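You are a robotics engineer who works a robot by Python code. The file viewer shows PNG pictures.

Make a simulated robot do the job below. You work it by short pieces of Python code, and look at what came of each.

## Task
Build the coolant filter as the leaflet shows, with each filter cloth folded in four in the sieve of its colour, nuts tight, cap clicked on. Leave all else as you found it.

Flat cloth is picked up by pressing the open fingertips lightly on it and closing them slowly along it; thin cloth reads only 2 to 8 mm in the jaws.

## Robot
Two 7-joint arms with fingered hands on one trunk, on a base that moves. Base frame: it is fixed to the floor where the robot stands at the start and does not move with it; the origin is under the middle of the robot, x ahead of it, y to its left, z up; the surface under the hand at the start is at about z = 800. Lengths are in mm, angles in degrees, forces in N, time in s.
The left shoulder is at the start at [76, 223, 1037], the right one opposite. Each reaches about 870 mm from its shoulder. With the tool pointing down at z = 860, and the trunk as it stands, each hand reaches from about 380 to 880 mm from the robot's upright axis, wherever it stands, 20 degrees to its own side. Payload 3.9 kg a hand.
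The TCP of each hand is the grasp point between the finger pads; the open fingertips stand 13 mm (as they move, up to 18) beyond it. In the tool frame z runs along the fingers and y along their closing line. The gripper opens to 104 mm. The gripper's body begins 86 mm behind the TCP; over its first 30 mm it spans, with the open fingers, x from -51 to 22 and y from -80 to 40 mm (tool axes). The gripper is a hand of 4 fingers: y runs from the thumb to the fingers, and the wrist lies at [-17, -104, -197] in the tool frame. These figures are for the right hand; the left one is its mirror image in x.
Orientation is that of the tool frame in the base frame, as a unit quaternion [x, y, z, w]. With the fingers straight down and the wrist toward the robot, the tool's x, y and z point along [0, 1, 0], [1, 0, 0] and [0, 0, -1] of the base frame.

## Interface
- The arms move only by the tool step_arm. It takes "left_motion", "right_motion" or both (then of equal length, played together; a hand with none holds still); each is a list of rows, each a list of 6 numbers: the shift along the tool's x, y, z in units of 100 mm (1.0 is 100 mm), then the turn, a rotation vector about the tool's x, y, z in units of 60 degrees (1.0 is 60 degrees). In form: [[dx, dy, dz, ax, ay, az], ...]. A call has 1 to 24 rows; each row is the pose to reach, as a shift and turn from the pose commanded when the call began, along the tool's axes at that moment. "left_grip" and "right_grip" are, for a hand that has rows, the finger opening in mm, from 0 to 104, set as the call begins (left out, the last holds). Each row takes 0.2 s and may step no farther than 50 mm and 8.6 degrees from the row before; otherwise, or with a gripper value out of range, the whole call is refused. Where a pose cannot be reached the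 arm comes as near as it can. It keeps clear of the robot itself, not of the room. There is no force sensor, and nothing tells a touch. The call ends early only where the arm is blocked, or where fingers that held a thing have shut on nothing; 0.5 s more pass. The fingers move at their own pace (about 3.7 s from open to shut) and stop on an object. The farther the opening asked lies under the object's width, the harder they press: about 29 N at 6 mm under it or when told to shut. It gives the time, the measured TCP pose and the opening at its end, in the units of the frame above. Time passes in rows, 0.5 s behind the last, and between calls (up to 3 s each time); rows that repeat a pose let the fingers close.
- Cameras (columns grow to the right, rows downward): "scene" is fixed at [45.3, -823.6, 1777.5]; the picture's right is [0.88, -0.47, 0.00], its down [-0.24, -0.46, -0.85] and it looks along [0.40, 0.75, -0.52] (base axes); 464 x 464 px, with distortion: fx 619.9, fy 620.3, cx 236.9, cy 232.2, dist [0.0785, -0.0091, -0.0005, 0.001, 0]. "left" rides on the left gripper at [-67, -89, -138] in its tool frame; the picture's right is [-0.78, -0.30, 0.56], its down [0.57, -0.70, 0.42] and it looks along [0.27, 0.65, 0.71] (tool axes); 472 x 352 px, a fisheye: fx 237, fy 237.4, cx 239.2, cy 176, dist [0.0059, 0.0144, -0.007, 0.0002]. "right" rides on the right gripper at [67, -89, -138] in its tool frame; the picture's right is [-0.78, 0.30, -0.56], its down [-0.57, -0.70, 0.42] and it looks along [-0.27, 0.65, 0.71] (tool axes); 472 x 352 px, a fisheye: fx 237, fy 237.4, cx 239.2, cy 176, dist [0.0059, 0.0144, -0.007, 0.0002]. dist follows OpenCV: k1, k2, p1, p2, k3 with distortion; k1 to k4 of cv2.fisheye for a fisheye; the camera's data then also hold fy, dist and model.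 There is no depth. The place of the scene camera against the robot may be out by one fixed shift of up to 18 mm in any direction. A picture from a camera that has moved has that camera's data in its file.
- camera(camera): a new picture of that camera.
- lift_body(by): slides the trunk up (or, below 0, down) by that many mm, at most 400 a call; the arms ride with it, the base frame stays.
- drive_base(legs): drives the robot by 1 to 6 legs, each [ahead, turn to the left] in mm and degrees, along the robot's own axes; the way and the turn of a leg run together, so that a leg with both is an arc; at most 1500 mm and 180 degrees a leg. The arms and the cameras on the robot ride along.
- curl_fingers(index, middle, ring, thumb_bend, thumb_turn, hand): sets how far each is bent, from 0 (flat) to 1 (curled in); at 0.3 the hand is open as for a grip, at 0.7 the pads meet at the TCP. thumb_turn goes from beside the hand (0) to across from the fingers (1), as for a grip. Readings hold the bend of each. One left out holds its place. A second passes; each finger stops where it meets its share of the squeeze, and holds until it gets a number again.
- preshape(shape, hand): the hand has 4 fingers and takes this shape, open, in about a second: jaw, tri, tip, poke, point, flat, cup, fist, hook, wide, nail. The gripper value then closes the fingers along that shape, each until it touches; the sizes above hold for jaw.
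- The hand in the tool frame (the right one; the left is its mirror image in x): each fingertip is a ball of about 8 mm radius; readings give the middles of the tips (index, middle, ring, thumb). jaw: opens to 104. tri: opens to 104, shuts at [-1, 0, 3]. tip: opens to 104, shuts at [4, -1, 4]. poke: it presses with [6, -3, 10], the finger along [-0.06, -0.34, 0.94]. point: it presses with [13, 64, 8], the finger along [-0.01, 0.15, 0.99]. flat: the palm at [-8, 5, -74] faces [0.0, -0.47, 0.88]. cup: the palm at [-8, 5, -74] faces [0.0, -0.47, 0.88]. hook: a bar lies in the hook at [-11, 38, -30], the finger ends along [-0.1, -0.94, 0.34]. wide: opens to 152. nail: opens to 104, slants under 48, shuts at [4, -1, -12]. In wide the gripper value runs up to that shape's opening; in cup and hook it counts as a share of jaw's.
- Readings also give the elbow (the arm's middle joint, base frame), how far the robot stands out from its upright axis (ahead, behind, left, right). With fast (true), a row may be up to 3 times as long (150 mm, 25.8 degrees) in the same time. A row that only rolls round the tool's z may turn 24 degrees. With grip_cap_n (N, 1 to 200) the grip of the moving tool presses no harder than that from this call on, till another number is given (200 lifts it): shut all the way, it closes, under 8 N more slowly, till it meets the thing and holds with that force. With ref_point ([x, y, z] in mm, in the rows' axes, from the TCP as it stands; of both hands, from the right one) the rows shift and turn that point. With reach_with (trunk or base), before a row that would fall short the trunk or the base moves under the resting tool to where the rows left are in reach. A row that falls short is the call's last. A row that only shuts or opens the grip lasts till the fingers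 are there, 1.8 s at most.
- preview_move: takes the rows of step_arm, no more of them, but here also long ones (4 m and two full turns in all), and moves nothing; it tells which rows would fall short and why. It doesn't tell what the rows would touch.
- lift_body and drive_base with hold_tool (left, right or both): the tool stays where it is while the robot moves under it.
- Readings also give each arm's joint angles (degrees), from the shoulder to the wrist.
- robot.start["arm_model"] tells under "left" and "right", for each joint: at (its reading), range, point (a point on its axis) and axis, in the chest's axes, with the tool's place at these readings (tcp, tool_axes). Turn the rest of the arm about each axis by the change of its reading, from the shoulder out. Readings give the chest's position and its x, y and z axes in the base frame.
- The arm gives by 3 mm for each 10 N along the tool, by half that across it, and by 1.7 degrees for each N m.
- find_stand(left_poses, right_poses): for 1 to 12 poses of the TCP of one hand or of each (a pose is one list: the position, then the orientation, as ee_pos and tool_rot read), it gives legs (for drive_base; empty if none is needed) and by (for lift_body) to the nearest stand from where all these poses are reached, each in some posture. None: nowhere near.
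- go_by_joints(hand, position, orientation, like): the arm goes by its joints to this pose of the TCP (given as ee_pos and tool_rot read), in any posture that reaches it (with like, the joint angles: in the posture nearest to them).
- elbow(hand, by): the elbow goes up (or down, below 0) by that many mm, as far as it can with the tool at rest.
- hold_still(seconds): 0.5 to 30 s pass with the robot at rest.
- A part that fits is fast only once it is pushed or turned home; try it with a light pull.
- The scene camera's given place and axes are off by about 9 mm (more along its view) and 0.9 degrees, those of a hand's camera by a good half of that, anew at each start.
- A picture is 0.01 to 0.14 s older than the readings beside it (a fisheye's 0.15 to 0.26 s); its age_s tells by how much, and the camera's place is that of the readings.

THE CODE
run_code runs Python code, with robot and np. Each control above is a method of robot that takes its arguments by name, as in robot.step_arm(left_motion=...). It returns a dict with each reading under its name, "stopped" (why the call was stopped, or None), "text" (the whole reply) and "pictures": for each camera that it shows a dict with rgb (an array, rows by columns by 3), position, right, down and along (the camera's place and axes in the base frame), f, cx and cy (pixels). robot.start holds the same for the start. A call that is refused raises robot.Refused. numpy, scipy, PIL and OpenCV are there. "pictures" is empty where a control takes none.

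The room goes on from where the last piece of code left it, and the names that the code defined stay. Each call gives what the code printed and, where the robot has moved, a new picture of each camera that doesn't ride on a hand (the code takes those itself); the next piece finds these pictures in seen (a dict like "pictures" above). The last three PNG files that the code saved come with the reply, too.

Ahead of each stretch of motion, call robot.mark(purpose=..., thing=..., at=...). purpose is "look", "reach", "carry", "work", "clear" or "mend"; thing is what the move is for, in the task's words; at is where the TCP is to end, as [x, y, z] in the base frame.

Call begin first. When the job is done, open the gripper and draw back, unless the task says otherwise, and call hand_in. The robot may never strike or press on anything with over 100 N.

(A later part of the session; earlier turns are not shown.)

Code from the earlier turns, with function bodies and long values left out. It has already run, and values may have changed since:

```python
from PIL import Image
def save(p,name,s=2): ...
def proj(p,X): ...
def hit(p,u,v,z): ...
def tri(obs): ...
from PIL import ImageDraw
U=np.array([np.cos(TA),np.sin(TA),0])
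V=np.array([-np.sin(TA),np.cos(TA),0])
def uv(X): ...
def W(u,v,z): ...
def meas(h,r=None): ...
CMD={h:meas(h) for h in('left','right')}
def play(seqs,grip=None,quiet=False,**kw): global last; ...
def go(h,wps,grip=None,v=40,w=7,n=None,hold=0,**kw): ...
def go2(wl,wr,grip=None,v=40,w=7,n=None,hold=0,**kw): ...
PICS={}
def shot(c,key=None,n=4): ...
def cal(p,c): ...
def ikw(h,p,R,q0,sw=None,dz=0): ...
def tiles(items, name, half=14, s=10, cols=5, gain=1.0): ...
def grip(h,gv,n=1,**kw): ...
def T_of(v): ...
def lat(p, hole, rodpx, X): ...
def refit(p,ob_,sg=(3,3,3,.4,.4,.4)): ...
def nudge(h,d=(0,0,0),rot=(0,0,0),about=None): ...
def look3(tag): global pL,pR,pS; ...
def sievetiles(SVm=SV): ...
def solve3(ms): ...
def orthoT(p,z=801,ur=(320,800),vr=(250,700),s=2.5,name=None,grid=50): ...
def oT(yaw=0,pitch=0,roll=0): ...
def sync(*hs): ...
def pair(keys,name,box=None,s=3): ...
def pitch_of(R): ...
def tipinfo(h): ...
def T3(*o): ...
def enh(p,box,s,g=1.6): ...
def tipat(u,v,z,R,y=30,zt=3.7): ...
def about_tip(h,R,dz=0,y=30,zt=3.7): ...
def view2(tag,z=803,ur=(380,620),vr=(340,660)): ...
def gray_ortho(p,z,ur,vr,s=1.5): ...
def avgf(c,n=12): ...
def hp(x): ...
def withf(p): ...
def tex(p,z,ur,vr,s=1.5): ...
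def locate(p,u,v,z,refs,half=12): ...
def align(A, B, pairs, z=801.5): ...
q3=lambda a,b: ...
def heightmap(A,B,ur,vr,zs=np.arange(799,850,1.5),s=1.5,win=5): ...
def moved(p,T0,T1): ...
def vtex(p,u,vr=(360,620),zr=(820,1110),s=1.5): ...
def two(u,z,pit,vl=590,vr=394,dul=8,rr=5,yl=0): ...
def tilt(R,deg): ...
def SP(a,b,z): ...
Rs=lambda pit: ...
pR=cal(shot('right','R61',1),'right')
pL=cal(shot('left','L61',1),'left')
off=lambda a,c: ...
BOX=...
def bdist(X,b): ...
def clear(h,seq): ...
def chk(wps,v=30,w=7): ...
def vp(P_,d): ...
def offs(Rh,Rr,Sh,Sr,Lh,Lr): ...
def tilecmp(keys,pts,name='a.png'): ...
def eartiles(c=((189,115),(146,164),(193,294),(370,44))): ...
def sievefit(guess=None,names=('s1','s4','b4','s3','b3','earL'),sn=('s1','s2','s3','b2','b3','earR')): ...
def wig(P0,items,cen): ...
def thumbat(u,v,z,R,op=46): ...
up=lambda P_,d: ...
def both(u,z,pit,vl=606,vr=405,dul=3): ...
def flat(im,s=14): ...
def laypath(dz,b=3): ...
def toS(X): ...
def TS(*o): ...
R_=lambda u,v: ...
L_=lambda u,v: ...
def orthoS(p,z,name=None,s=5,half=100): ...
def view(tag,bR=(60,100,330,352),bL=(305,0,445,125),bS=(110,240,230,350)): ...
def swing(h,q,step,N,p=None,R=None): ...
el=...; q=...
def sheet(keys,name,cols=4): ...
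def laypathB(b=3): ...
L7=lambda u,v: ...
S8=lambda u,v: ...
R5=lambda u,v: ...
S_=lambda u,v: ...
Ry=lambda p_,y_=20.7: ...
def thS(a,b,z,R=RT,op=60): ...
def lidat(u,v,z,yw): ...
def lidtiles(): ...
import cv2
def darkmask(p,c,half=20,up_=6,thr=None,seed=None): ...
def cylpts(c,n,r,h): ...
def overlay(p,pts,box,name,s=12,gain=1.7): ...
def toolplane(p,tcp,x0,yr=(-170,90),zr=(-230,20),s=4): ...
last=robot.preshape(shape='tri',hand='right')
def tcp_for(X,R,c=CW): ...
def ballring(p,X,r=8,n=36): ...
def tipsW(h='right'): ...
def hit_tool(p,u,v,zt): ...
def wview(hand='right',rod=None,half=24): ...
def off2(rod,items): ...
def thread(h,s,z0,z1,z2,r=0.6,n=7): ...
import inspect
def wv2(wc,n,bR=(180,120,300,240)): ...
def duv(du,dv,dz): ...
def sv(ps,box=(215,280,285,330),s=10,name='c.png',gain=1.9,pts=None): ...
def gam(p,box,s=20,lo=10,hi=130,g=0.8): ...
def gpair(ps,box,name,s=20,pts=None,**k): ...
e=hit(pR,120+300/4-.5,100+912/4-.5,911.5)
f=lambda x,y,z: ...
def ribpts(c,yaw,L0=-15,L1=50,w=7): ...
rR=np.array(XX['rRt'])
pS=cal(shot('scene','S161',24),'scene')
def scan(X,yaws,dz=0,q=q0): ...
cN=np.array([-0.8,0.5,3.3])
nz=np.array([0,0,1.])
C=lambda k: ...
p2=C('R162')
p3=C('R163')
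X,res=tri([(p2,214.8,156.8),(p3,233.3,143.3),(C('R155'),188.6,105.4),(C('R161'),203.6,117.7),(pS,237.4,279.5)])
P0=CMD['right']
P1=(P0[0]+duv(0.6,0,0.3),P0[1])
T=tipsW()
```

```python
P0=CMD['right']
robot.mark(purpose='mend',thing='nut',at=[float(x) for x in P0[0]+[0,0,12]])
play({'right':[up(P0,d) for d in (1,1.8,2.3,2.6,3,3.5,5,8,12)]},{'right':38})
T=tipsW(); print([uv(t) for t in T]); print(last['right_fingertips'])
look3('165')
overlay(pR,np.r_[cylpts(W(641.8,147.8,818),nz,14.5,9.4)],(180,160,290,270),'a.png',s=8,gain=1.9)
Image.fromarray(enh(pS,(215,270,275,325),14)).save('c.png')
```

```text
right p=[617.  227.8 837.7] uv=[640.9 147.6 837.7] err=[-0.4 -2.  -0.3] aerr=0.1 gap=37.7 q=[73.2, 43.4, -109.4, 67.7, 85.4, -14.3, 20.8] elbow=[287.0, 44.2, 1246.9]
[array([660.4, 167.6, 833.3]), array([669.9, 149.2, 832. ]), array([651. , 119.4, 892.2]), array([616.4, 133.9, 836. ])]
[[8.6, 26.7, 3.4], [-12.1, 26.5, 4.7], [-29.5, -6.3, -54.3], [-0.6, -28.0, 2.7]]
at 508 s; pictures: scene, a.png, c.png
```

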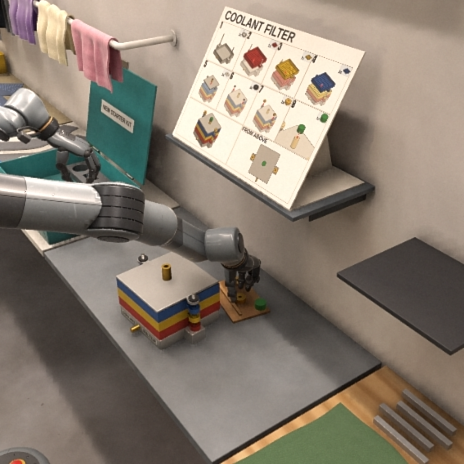

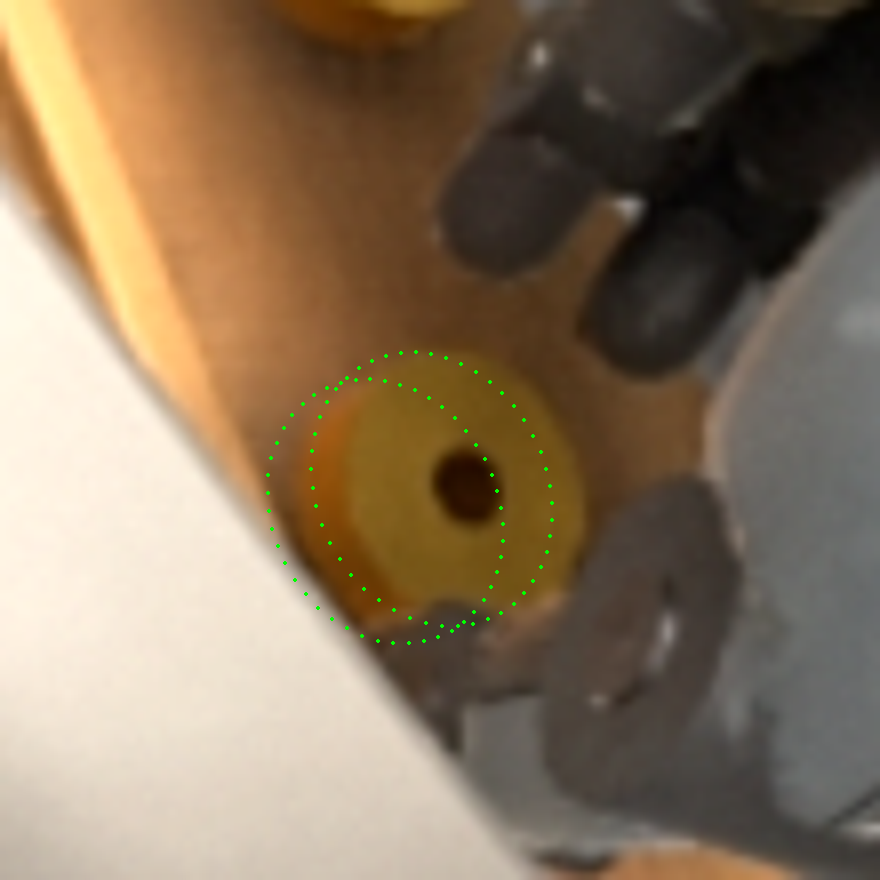

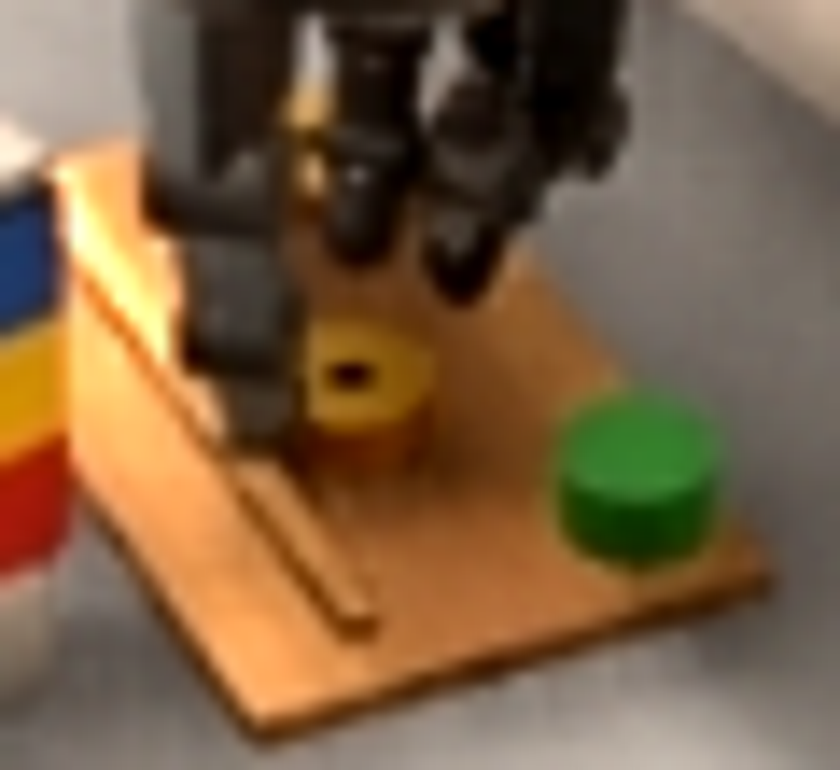

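```python
X,res=tri([(pR,180+467/8-.5,160+486/8-.5),(pS,215+350/14-.5,270+373/14-.5)]); print('n2',uv(X),res)
N2=np.r_[X[:2],818.0]
for yaw in (58,62,66):
    RN=oT(yaw,0); G=tcp_for(N2,RN,cN)
    print(yaw); chk({'right':[up(G,22),G]},v=15,w=7)
print(last['chest position'])
```

```text
n2 [642.9 146.2 824.2] [0.9 0.9]
58
right close: {('thumbbase', 'stack'): 16}
7 rows; every row is in reach
right fingertips at the last pose, as now bent (base frame): [[621.0, 254.0, 817.0], [639.0, 245.0, 817.0], [642.0, 207.0, 875.0], [606.0, 200.0, 818.0]]
62
right close: {('thumbbase', 'stack'): 16}
8 rows; every row is in reach
right fingertips at the last pose, as now bent (base frame): [[619.0, 254.0, 817.0], [637.0, 247.0, 817.0], [643.0, 208.0, 875.0], [608.0, 199.0, 818.0]]
66
right close: {('thumbbase', 'stack'): 16}
8 rows; right hand would fall short: row 7, 8 (row 7: the arm is stretched; short by 7.0 mm and 0.0 degrees; the last pose is in reach with the trunk moved by -50.0 mm; with reach_with the robot looks for a place from which the rows are in reach)
right fingertips at the last pose, as now bent (base frame): [[617.0, 254.0, 817.0], [636.0, 248.0, 817.0], [644.0, 210.0, 875.0], [610.0, 198.0, 818.0]]
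[-93.8, 348.5, 1286.7]
at 508 s; pictures: scene
```

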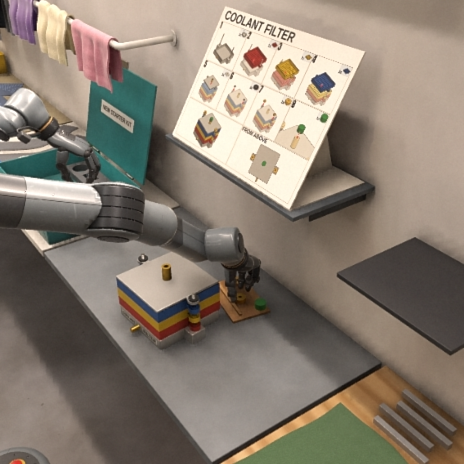

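```python
RN=oT(60,0); N2=np.r_[X[:2]+U[:2]*0.8+V[:2]*0.3,818.0]
G=tcp_for(N2+[0.4,1.3,0.2],RN,cN)
robot.mark(purpose='reach',thing='nut',at=[float(x) for x in G[0]])
go('right',[up(G,17)],grip=35,v=15,w=6)
T=tipsW(); print([uv(t) for t in T]); print(last['right_fingertips'])
look3('166')
overlay(pR,np.r_[cylpts(np.r_[X[:2],819.2],nz,14.5,9.4)],(170,130,300,270),'a.png',s=7,gain=1.9)
Image.fromarray(enh(pS,(215,265,275,325),14)).save('c.png')
```

```text
right p=[618.  227.3 838.2] uv=[641.9 146.9 838.2] err=[-1.3 -0.9 -0.3] aerr=0.3 gap=35.4 q=[61.4, 32.8, -70.9, 38.9, 116.4, -46.8, -63.7] elbow=[280.0, 79.8, 1191.0]
[array([646.4, 173.2, 834. ]), array([664. , 162.7, 834.5]), array([664. , 126.7, 892.6]), array([628.6, 124.2, 835.1])]
[[9.3, 25.0, 4.2], [-11.2, 24.8, 3.8], [-29.5, -6.3, -54.3], [0.1, -26.3, 3.1]]
at 509 s; pictures: scene, a.png, c.png
```

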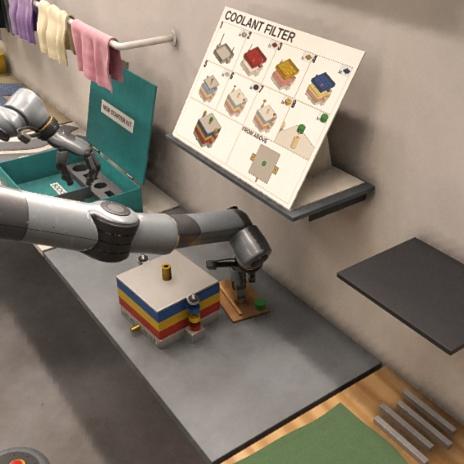

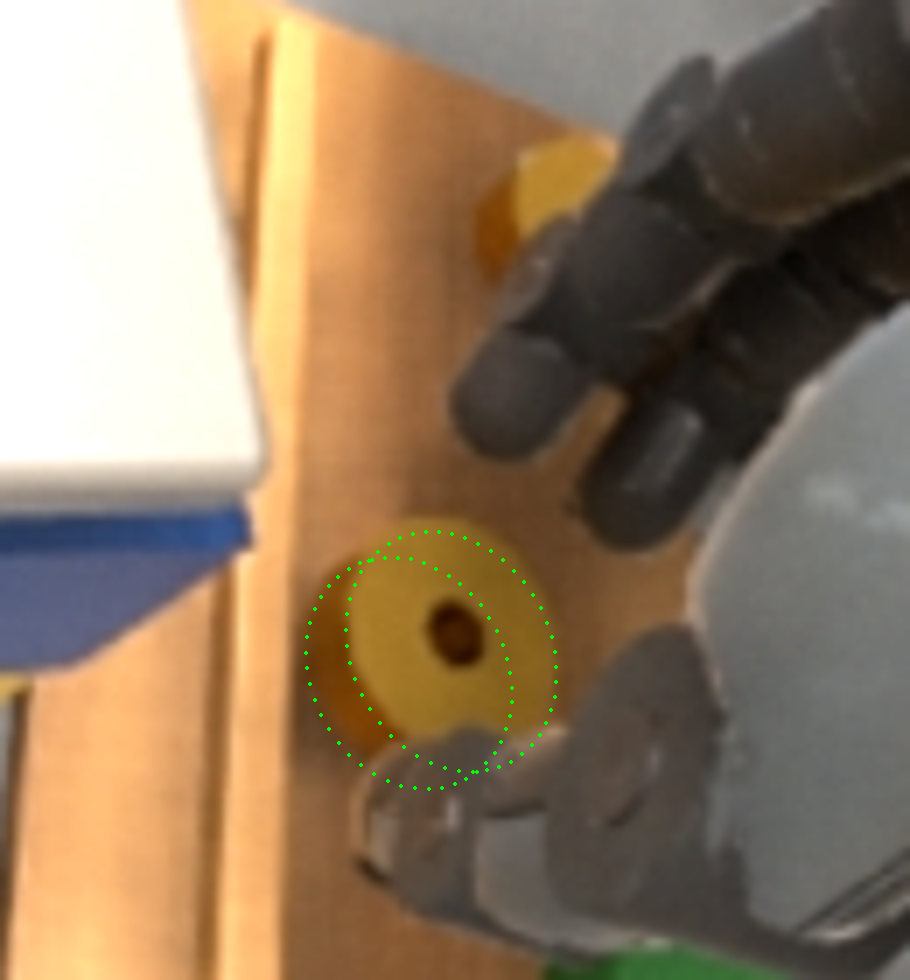

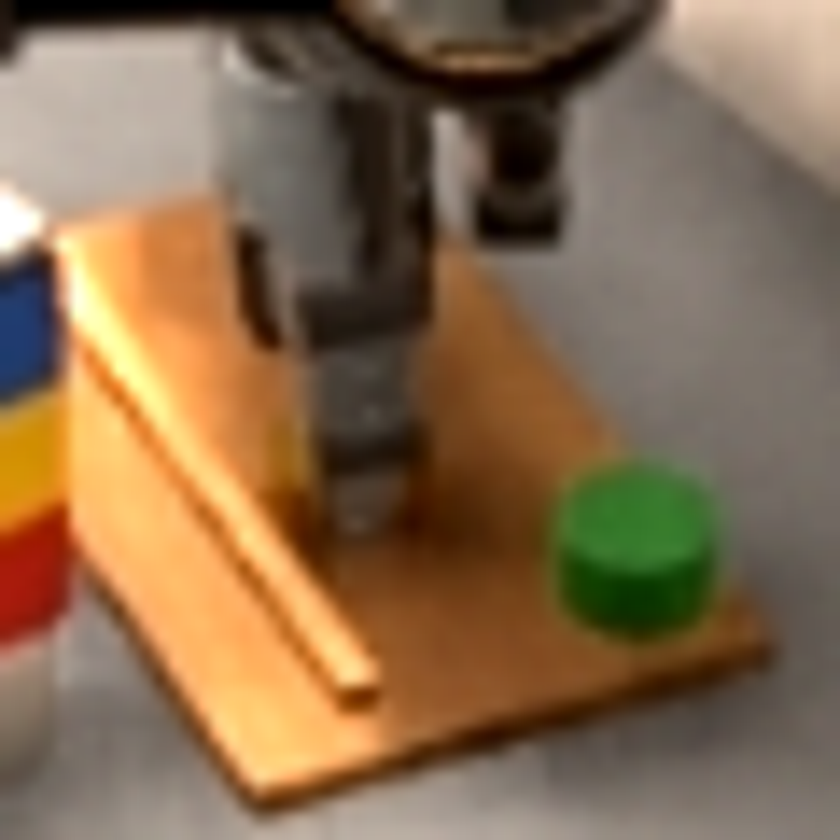

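```python
a=(pR,170+455/7-.5,130+633/7-.5); b=(C('R165'),180+467/8-.5,160+486/8-.5); c=(C('S165'),215+350/14-.5,270+373/14-.5)
for o in ([a,b],[a,b,c]):
    X2,res=tri(o); print(uv(X2),res)
for z in (821,823): print(uv(hit(*a,z)))
Xn=hit(*a,823)
t,R=meas('right'); err=t-CMD['right'][0]
G=tcp_for(np.r_[Xn[:2],817.8]-err,RN,cN); print(uv(G[0]))
robot.mark(purpose='reach',thing='nut',at=[float(x) for x in G[0]])
go('right',[up(G,10),G],v=6)
T=tipsW(); print([uv(t) for t in T]); print(last['right_fingertips'])
look3('167')
overlay(pR,np.r_[cylpts(np.r_[Xn[:2],818.3],nz,14.5,9.4)],(170,130,300,270),'a.png',s=7,gain=1.9)
```

```text
[640.1 146.8 828.8] [0.4 0.4]
[642.9 146.9 824.3] [1.2 1.1 1.1]
[645.2 149.2 821. ]
[643.8 148.5 823. ]
[644.3 149.3 821.4]
right p=[619.6 228.4 821.1] uv=[643.6 147.8 821.1] err=[-0.5 -1.5 -0.3] aerr=0.4 gap=35.4 q=[61.7, 25.0, -66.0, 25.3, 115.6, -49.8, -70.8] elbow=[282.1, 116.8, 1182.0]
[array([648.2, 174.1, 816.8]), array([665.8, 163.6, 817.3]), array([665.7, 127.7, 875.5]), array([630.3, 125.1, 818. ])]
[[9.3, 25.0, 4.2], [-11.2, 24.8, 3.8], [-29.5, -6.3, -54.3], [0.1, -26.3, 3.1]]
at 511 s; pictures: scene, a.png
```

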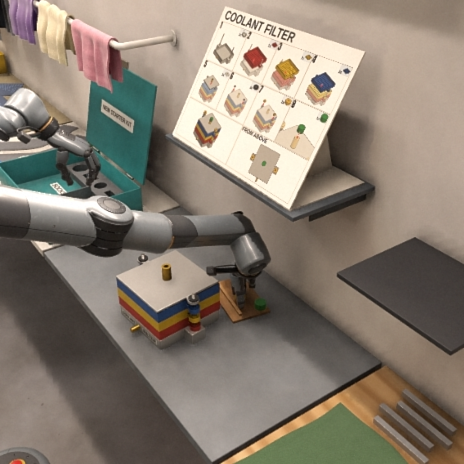

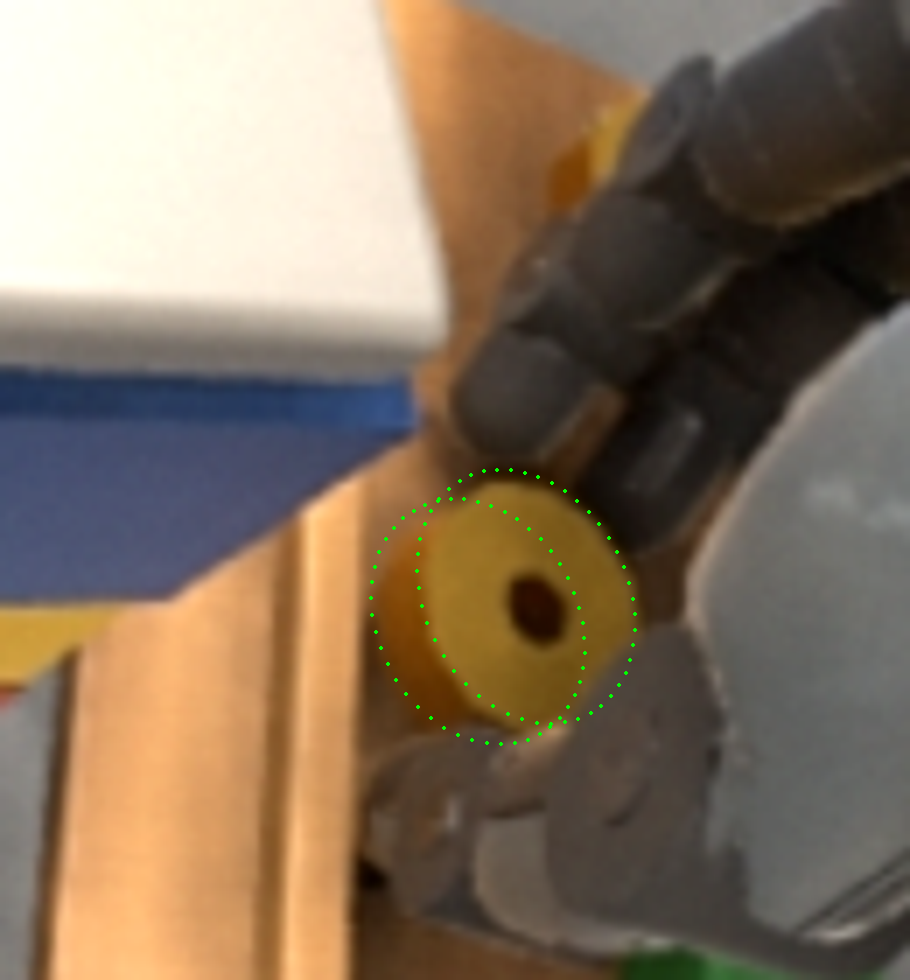

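```python
grip('right',0,n=1,grip_cap_n=16)
T=tipsW(); print([uv(t) for t in T]); print(last['right_fingertips'])
look3('168')
overlay(pR,np.r_[cylpts(np.r_[Xn[:2],818.3],nz,14.5,9.4)],(170,130,300,270),'a.png',s=7,gain=1.9)
```

```text
right p=[619.5 228.7 821.2] uv=[643.5 148.1 821.2] err=[-0.6 -1.2 -0.2] aerr=0.3 gap=20.7 q=[61.7, 24.8, -65.9, 25.0, 115.5, -49.9, -70.9] elbow=[281.9, 118.0, 1182.0]
[array([645.1, 166.5, 817.2]), array([661.7, 158. , 816.5]), array([665.8, 127. , 880.1]), array([633.3, 130.1, 818.5])]
[[7.9, 16.7, 4.0], [-10.7, 17.7, 4.7], [-30.0, -7.1, -58.8], [-0.2, -20.7, 2.7]]
at 512 s; pictures: scene, a.png
```

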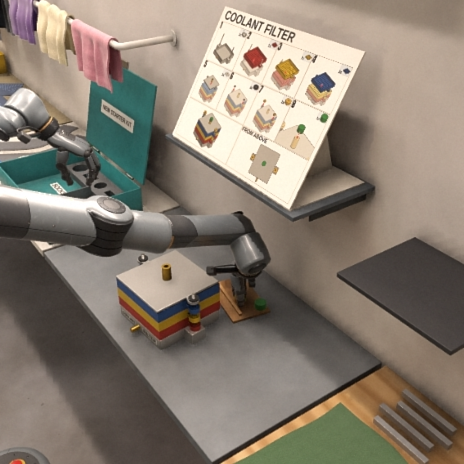

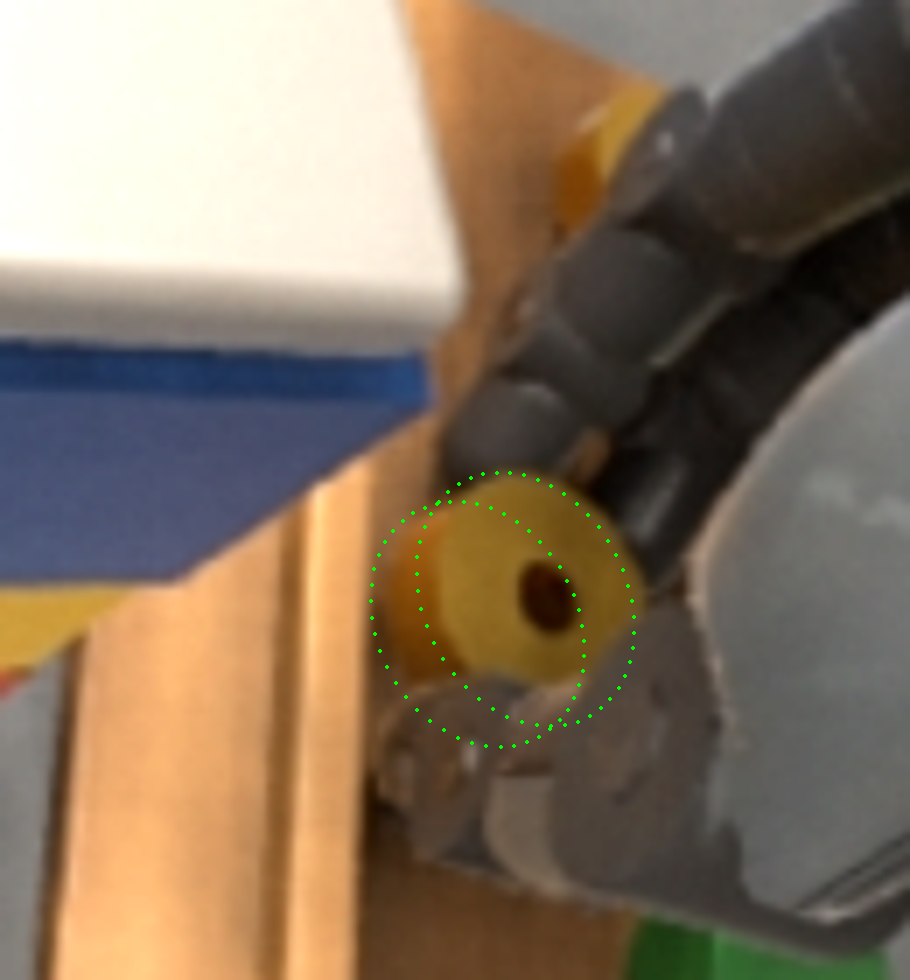

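```python
T=np.array(last['right_fingertips'])
def circ(T):
    P=np.array(T)[[0,1,3],:2]; A=2*(P[1:]-P[0]); b=(P[1:]**2).sum(1)-(P[0]**2).sum(); c=np.linalg.solve(A,b); return c,np.linalg.norm(P[0]-c)
print(circ(T)); 
for zt in (-3,-1.5,0): print(hit_tool(pR,247.5,214.8,zt).round(1))
cNh=np.array([-1.8,0.0,-1.5])   # centre of the nut's top face in the tool frame
RP=oT(20,0)
H=tcp_for(rR+[0.3,0.8,18+7],RP,cNh); print(uv(H[0]))
P0=CMD['right']
wr=[up(P0,14),(W(636,140,885),oT(55)),(W(618,132,932),oT(45)),(W(560,116,944),oT(32)),(W(515,106,955),oT(23)),H]
sd=np.radians(5.4); fa=U*np.cos(sd)+V*np.sin(sd); fn=-U*np.sin(sd)+V*np.cos(sd)
cornerL=W(385.7,280.6,865)
RL=oT(-55,25); idxL=np.array([-12,59,3.])
Lw=tcp_for(cornerL+fa*18+fn*8,RL,idxL); Lpre=(Lw[0]+fn*16,RL); print(uv(Lw[0]))
wl=[(W(405,470,950),oT(-40,12)),(Lpre[0]+fn*40+[0,0,25],oT(-52,22)),Lpre]
chk({'right':wr,'left':wl},v=24)
q,e,el=ikw('left',*Lw,np.array(last['left_joint angles'])); print(q.round(),e,uv(el))
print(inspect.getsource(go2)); print(BOX)
```

```text
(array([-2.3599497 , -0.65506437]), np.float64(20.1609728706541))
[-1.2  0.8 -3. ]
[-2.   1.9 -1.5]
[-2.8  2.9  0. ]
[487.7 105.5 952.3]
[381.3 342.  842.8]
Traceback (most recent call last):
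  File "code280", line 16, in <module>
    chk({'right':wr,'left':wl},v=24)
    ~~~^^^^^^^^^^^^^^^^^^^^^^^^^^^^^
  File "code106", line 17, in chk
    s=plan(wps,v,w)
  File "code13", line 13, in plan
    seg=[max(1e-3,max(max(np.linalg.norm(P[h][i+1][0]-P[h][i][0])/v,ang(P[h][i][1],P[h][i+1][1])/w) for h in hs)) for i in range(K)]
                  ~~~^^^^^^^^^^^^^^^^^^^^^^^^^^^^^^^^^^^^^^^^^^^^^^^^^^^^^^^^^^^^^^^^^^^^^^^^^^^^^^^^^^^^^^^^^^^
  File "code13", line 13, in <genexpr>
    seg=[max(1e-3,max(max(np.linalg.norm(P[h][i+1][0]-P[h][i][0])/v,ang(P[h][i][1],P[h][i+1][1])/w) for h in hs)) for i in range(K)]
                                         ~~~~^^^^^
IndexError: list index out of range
at 512 s; pictures: none, as the robot has not moved
```

```python
cNh=np.array([-1.5,0.2,-3.0])
H=tcp_for(rR+[0.3,0.8,18+7],RP,cNh); print(uv(H[0]))
wr=[up(P0,14),(W(636,140,885),oT(55)),(W(618,132,932),oT(45)),(W(560,116,944),oT(32)),(W(515,106,954),oT(23)),H]
L0=CMD['left']
wl=[(W(430,561,1021),oT(-29,1)),(W(418,515,980),oT(-36,8)),(W(402,465,930),oT(-44,15)),(W(388,415,883),oT(-51,21)),(Lpre[0]+fn*18+[0,0,10],oT(-54,24)),Lpre]
chk({'right':wr,'left':wl},v=24)
q,e,el=ikw('left',*Lw,np.array(last['left_joint angles'])); print(q.round(),e,uv(el))
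print(BOX)
```

```text
[487.6 105.1 950.8]
right close: {('wrist', 'shelf'): 5}
left close: {}
14 rows; every row is in reach
left fingertips at the last pose, as now bent (base frame): [[340.0, 380.0, 850.0], [355.0, 395.0, 849.0], [369.0, 409.0, 853.0], [318.0, 418.0, 831.0]]
right fingertips at the last pose, as now bent (base frame): [[481.0, 180.0, 946.0], [491.0, 164.0, 947.0], [477.0, 136.0, 1010.0], [452.0, 156.0, 948.0]]
[  2.  39. -54. 112.  14. -19.  10.] 0.0007614750653831344 [  56.4  742.6 1050.4]
{'shelf': ((582, 800), (-102, 353), (1180, 1600)), 'dshelf': ((588, 800), (-700, -227), (1120, 1145)), 'teal': ((363, 655), (678, 1100), (780, 897)), 'teallid': ((655, 740), (678, 1100), (780, 1190)), 'wall': ((778, 900), (-900, 1500), (0, 2000)), 'towels': ((603, 800), (680, 1500), (1190, 1400)), 'rodL': ((458, 478), (295, 317), (801, 930)), 'rodR': ((483, 491), (99, 107), (800, 930)), 'stack': ((385, 565), (112, 296), (801, 912)), 'noz': ((468, 488), (194, 214), (900, 946))}
at 512 s; pictures: scene
```

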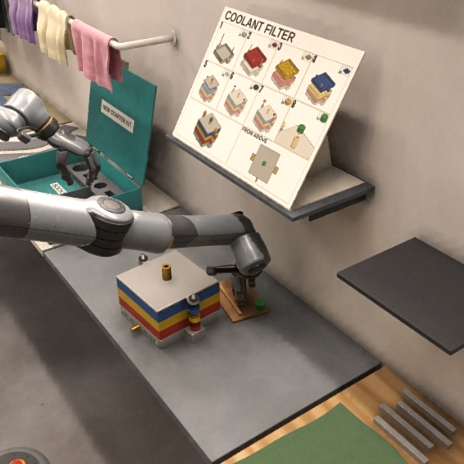

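```python
wr=[up(P0,14),(W(632,125,865),oT(54)),(W(598,88,895),oT(44)),(W(556,80,928),oT(33)),(W(516,94,952),oT(24)),H]
chk({'right':wr,'left':wl},v=24)
robot.mark(purpose='carry',thing='nut',at=[float(x) for x in H[0]])
go2(wl,wr,grip={'left':104},v=24,hold=1)
print(last['right_fingertips'],last['left_fingertips']); print([l for l in last['text'].split('\n') if 'allow' in l])
look3('169'); pS=cal(shot('scene','S169',20),'scene')
save(pL,'a.png',2)
axis=np.array([rR+[0,0,d] for d in np.arange(-30,30,2.)])
ims=[overlay(pR,axis,(205,190,270,245),None,s=12,gain=1.5),overlay(pS,axis,(175,268,212,323),None,s=12,gain=1.2)]
o=Image.new('RGB',(ims[0].width+ims[1].width,ims[0].height)); o.paste(ims[0],(0,0)); o.paste(ims[1],(ims[0].width,0)); o.save('b.png')
```

```text
right close: {}
left close: {}
14 rows; every row is in reach
left fingertips at the last pose, as now bent (base frame): [[340.0, 380.0, 850.0], [355.0, 395.0, 849.0], [369.0, 409.0, 853.0], [318.0, 418.0, 831.0]]
right fingertips at the last pose, as now bent (base frame): [[481.0, 180.0, 946.0], [491.0, 164.0, 947.0], [477.0, 136.0, 1010.0], [452.0, 156.0, 948.0]]
left p=[331.9 402.8 843.3] uv=[380.4 357.4 843.3] err=[ 0.7 -0.5  0.5] aerr=0.5 gap=96.2 q=[3.4, 44.3, -56.5, 113.1, 9.6, -16.0, 18.9] elbow=[-33.1, 763.0, 1064.1]
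right p=[469.7 165.6 950.8] uv=[486.9 104.6 950.8] err=[-0.6 -0.6  0. ] aerr=0.3 gap=20.7 q=[58.3, 85.3, -89.7, 120.9, 37.2, -30.4, 59.2] elbow=[159.0, -115.1, 1303.9]
[[7.9, 16.7, 4.0], [-10.7, 17.7, 4.7], [-29.9, -4.8, -64.8], [-0.3, -18.7, 3.4]] [[-12.0, 54.4, 4.2], [11.2, 60.1, 3.5], [35.0, 60.2, 0.0], [-0.2, -60.3, 0.4]]
["left joints allow a turn about the tool's z of: [200.0, -50.0]", "right joints allow a turn about the tool's z of: [130.0, -10.0]"]
at 518 s; pictures: scene, a.png, b.png
```

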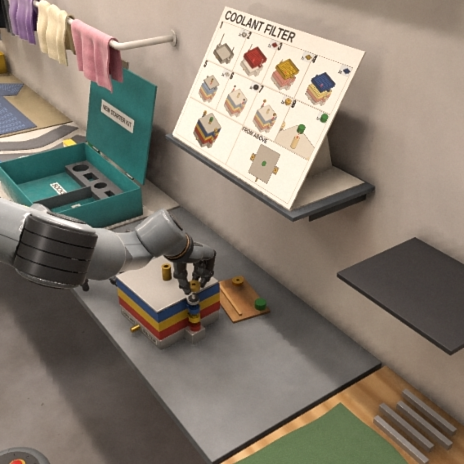

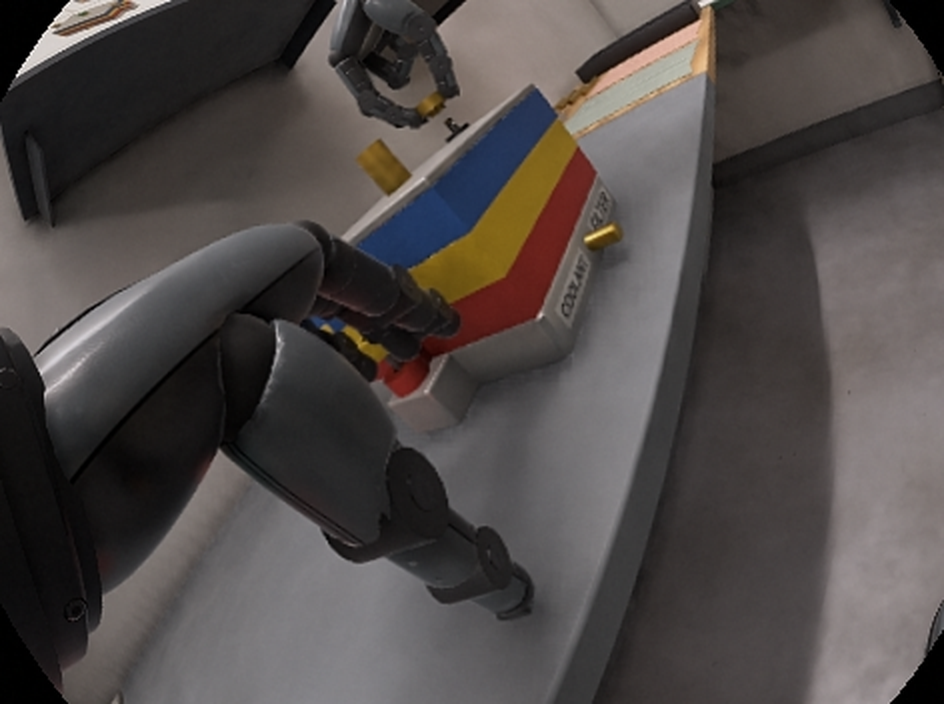

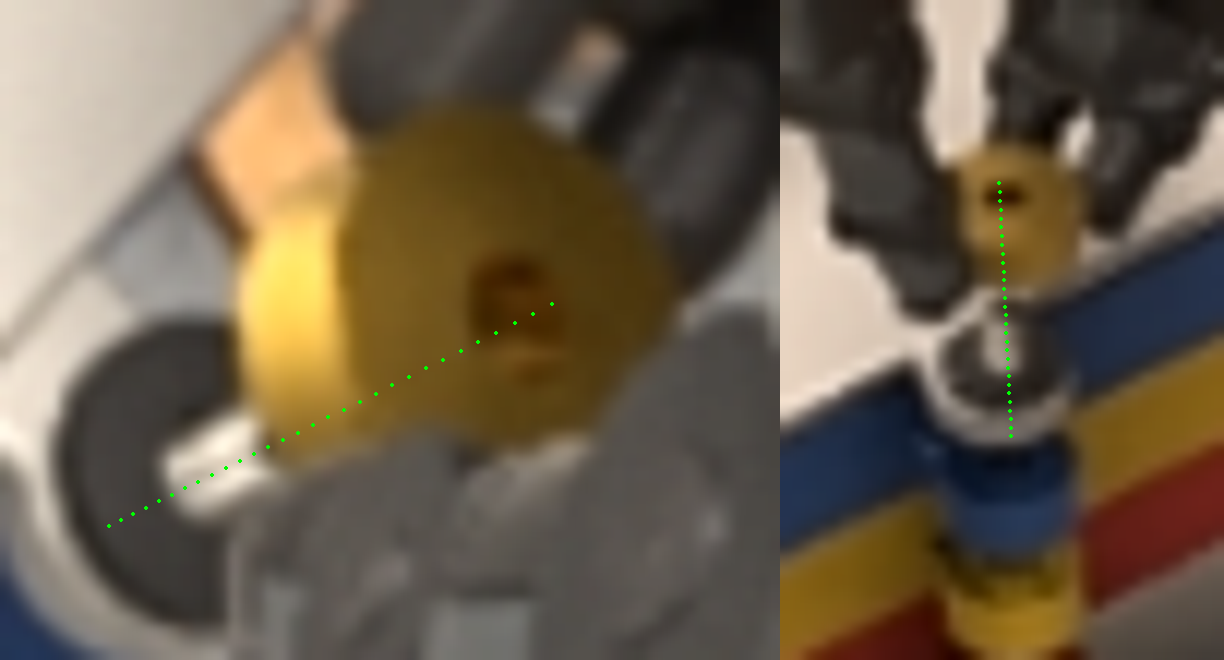

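```python
pL=cal(shot('left','L169',12),'left')
def virt(p,X,half=30,s=14,gain=1.4,pts=None,grid=True):
    # upright virtual view through X, scale s px per mm
    o=np.array(p['position'],float); w=(np.array(X)-o); w/=np.linalg.norm(w); e1=np.cross(w,[0,0,1]); e1/=np.linalg.norm(e1); e2=np.cross(w,e1)
    g=(np.arange(2*half*s)+.5)/s-half; A,B=np.meshgrid(g,g); P=np.array(X)+A[...,None]*e1+B[...,None]*e2
    q=proj(p,P.reshape(-1,3)).reshape(*A.shape,2).astype(np.float32)
    im=cv2.remap(np.clip(p['rgb']*gain,0,255).astype(np.uint8),q[...,0],q[...,1],cv2.INTER_CUBIC); im=Image.fromarray(im); D=ImageDraw.Draw(im,'RGBA')
    if grid:
        for k in range(-half,half+1):
            if k%5==0:
                x=(k+half)*s; D.line([(x,0),(x,8)],fill=(0,255,255,255)); D.text((x+2,8),str(k),fill=(0,255,255,255)); D.line([(0,x),(8,x)],fill=(0,255,255,255)); D.text((9,x-4),str(-k),fill=(0,255,255,255))
        for y in range(0,2*half*s,s*2): D.ellipse([half*s-1,y-1,half*s+1,y+1],fill=(0,255,0,255))
    if pts is not None:
        for Y in pts:
            d=np.array(Y)-o; d=d/(d@w)*((np.array(X)-o)@w)+o-np.array(X); a,b=(d@e1+half)*s,(d@e2+half)*s; D.ellipse([a-1.2,b-1.2,a+1.2,b+1.2],fill=(255,0,255,255))
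    return im,e1.round(3),np.degrees(np.arcsin(-w[2])).round(1)
import cv2
def v3(X,half=26,s=10,pts=None,name='b.png',cams=None):
    ims=[]
    for nm,p in (cams or (('R',pR),('L',pL),('S',pS))):
        im,e1,el=virt(p,X,half,s,pts=pts); ims.append(im); print(nm,'right=',e1[:2],'elev',el)
    o=Image.new('RGB',(ims[0].width*len(ims),ims[0].height))
    for k,im in enumerate(ims): o.paste(im,(k*im.width,0))
    o.save(name)
v3(rR+[0,0,8],half=30,s=9)
```

```text
R right= [-0.157 -0.988] elev 52.0
L right= [-0.72  -0.694] elev -1.6
S right= [ 0.924 -0.383] elev 37.2
at 520 s; pictures: b.png
```

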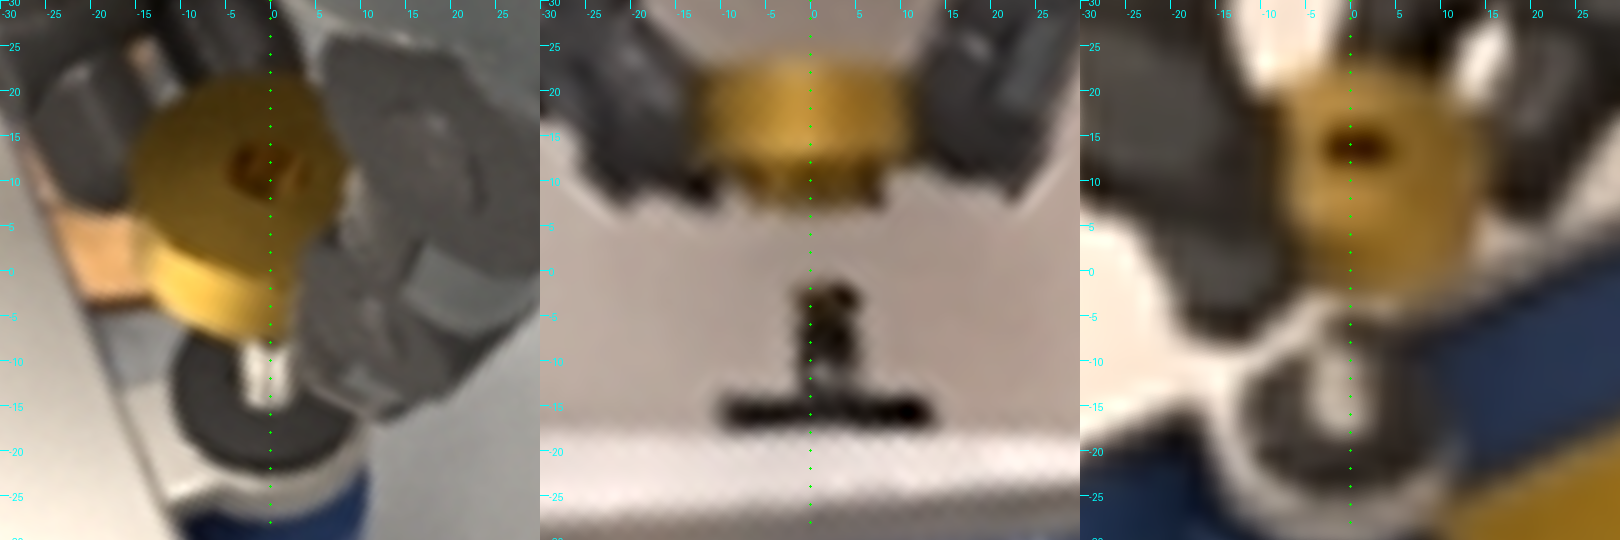

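```python
Image.fromarray(enh(pR,(215,190,270,245),18)).save('a.png')
from scipy.optimize import least_squares
def nutpts(c,a,b,Rn=13.7,th=9,rc=8,Ht=15,N=48):
    n=np.array([np.tan(a),np.tan(b),1.]); n/=np.linalg.norm(n); e1=np.cross([0,1,0],n); e1/=np.linalg.norm(e1); e2=np.cross(n,e1)
    t=np.linspace(0,2*np.pi,N,endpoint=False); ring=np.outer(np.cos(t),e1)+np.outer(np.sin(t),e2)
    return np.r_[c+Rn*ring,c+Rn*ring-n*th,c+rc*ring[::2]-n*Ht,c+3.4*ring[::4]],n
t,R=meas('right'); c0=t+R@np.array([-1.2,0.3,-3.5])
pts,n=nutpts(c0,np.radians(-10),np.radians(10))
v3(rR+[0,0,18],half=24,s=11,pts=pts)
```

```text
R right= [-0.157 -0.988] elev 50.1
L right= [-0.72  -0.694] elev -3.0
S right= [ 0.924 -0.383] elev 36.9
at 520 s; pictures: a.png, b.png
```

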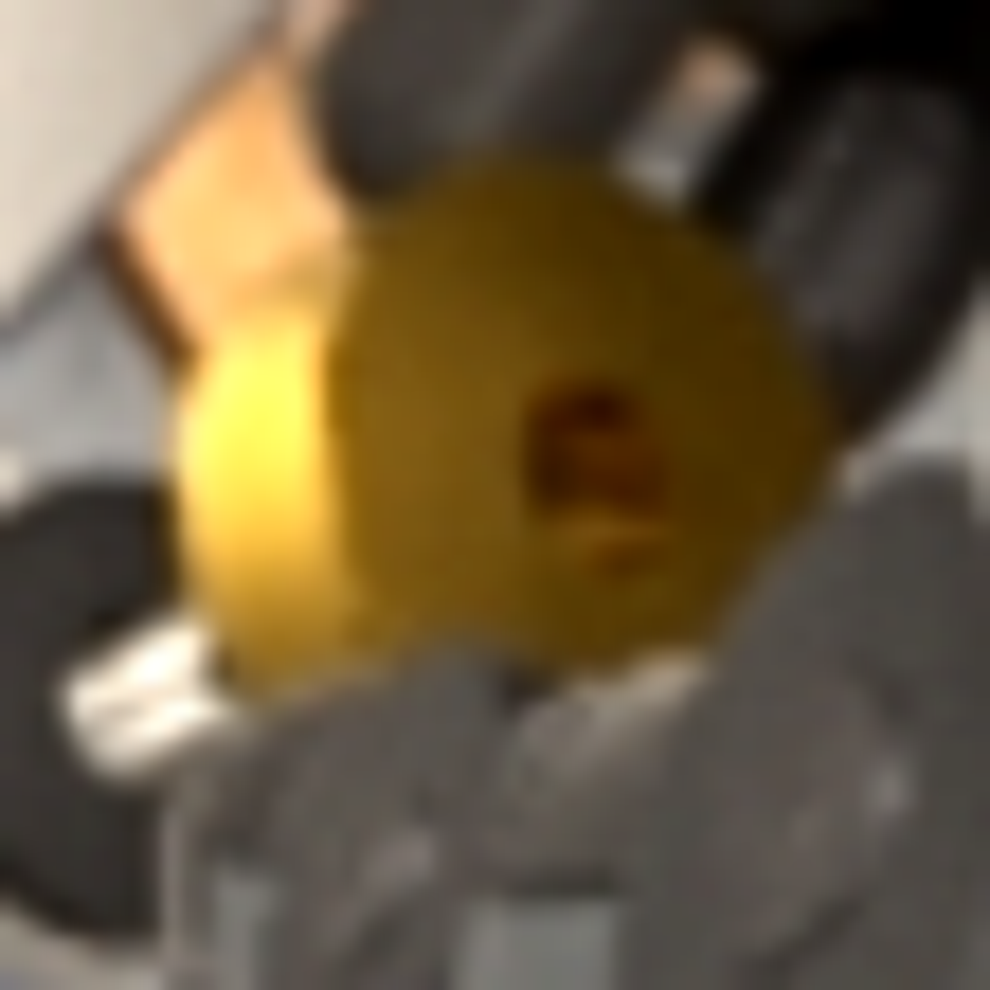

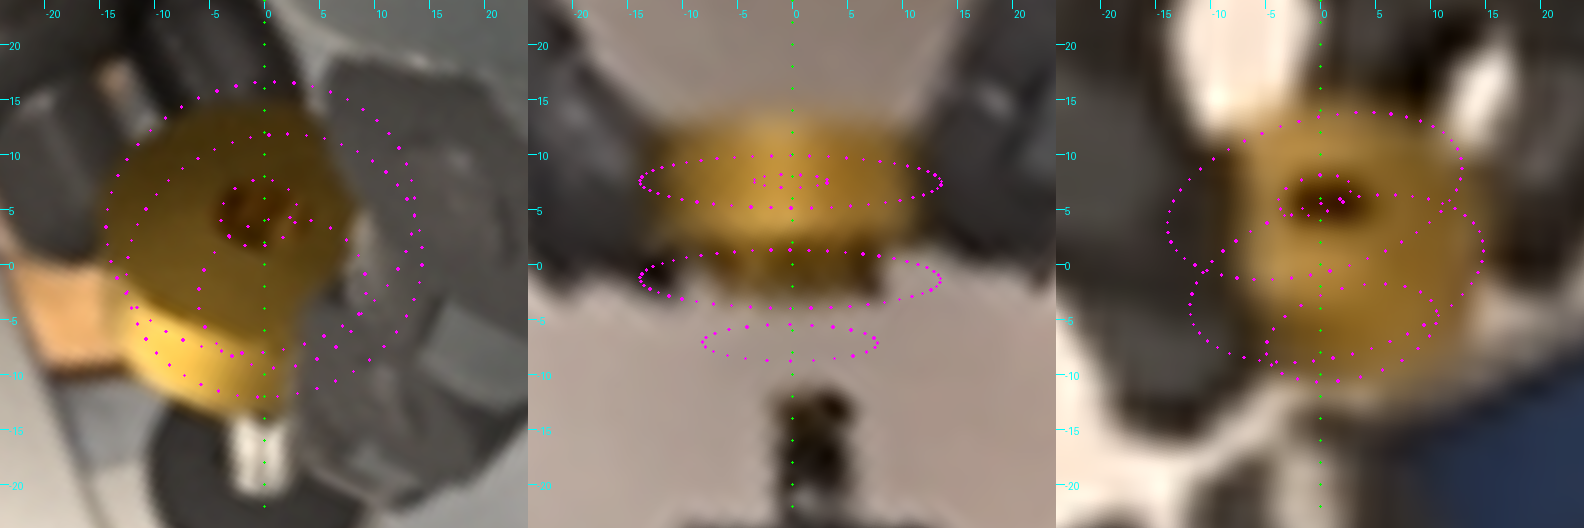

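```python
def ring3(c,n,r,N=360):
    e1=np.cross([0,1,0],n); e1/=np.linalg.norm(e1); e2=np.cross(n,e1); t=np.linspace(0,2*np.pi,N,endpoint=False)
    return c+r*(np.outer(np.cos(t),e1)+np.outer(np.sin(t),e2))
def dmin(p,P,q):
    Q=proj(p,P); out=[]
    for x in q:
        d=np.linalg.norm(Q-x,axis=1); i=d.argmin(); tg=Q[(i+1)%len(Q)]-Q[i-1]; tg/=np.linalg.norm(tg); out.append(tg[0]*(x-Q[i])[1]-tg[1]*(x-Q[i])[0])
    return np.array(out)
def fitnut(p,hole,top,low,z,Rn=None,th=None,tilt=None):
    def un(x):
        n=np.array([np.tan(x[2]),np.tan(x[3]),1.]) if tilt is None else np.array([0,0,1.]); n/=np.linalg.norm(n)
        return np.array([x[0],x[1],z]),n,(Rn or x[4]),(th or x[5])
    def f(x):
        c,n,r,h=un(x); return np.r_[(proj(p,c)[0]-hole)*1.0,dmin(p,ring3(c,n,r),top),dmin(p,ring3(c-n*h,n,r),low),1e-3*(x[2:]-[0,0,13.5,9])]
    c=hit(p,*hole,z); s=least_squares(f,[c[0],c[1],0,0,13.5,9]); c,n,r,h=un(s.x)
    print('c',c.round(1),'tilt',np.degrees(np.arctan(n[:2]/n[2])).round(1),'R',round(r,1),'th',round(h,1),'rms',np.sqrt(np.mean(s.fun**2)).round(2)); return c,n
tp=lambda L,o,s:(np.array(L,float)/s-.5+o)
top=tp([(330,400),(335,480),(350,560),(345,310),(385,225),(450,175),(530,155),(610,180),(700,225),(780,310),(830,400)],(215,190),18)
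low=tp([(178,470),(185,390),(190,570),(225,660),(250,300),(300,265)],(215,190),18)
hole=tp((598,475),(215,190),18)
for th_ in (None,9,10,11): fitnut(pR,hole,top,low,954,th=th_)
Image.fromarray(enh(C('R166'),(205,195,260,250),18)).save('a.png')
Image.fromarray(enh(C('R168'),(215,190,270,245),18)).save('b.png')
```

```text
c [470.6 164.5 954. ] tilt [ 0.6 -1.7] R 14.0 th 11.1 rms 0.19
c [470.2 163.9 954. ] tilt [ 3.4 -3.2] R 14.9 th 9 rms 0.42
c [470.5 164.1 954. ] tilt [ 2.4 -2.2] R 14.5 th 10 rms 0.27
c [470.6 164.5 954. ] tilt [ 0.7 -1.7] R 14.1 th 11 rms 0.19
at 520 s; pictures: a.png, b.png
```

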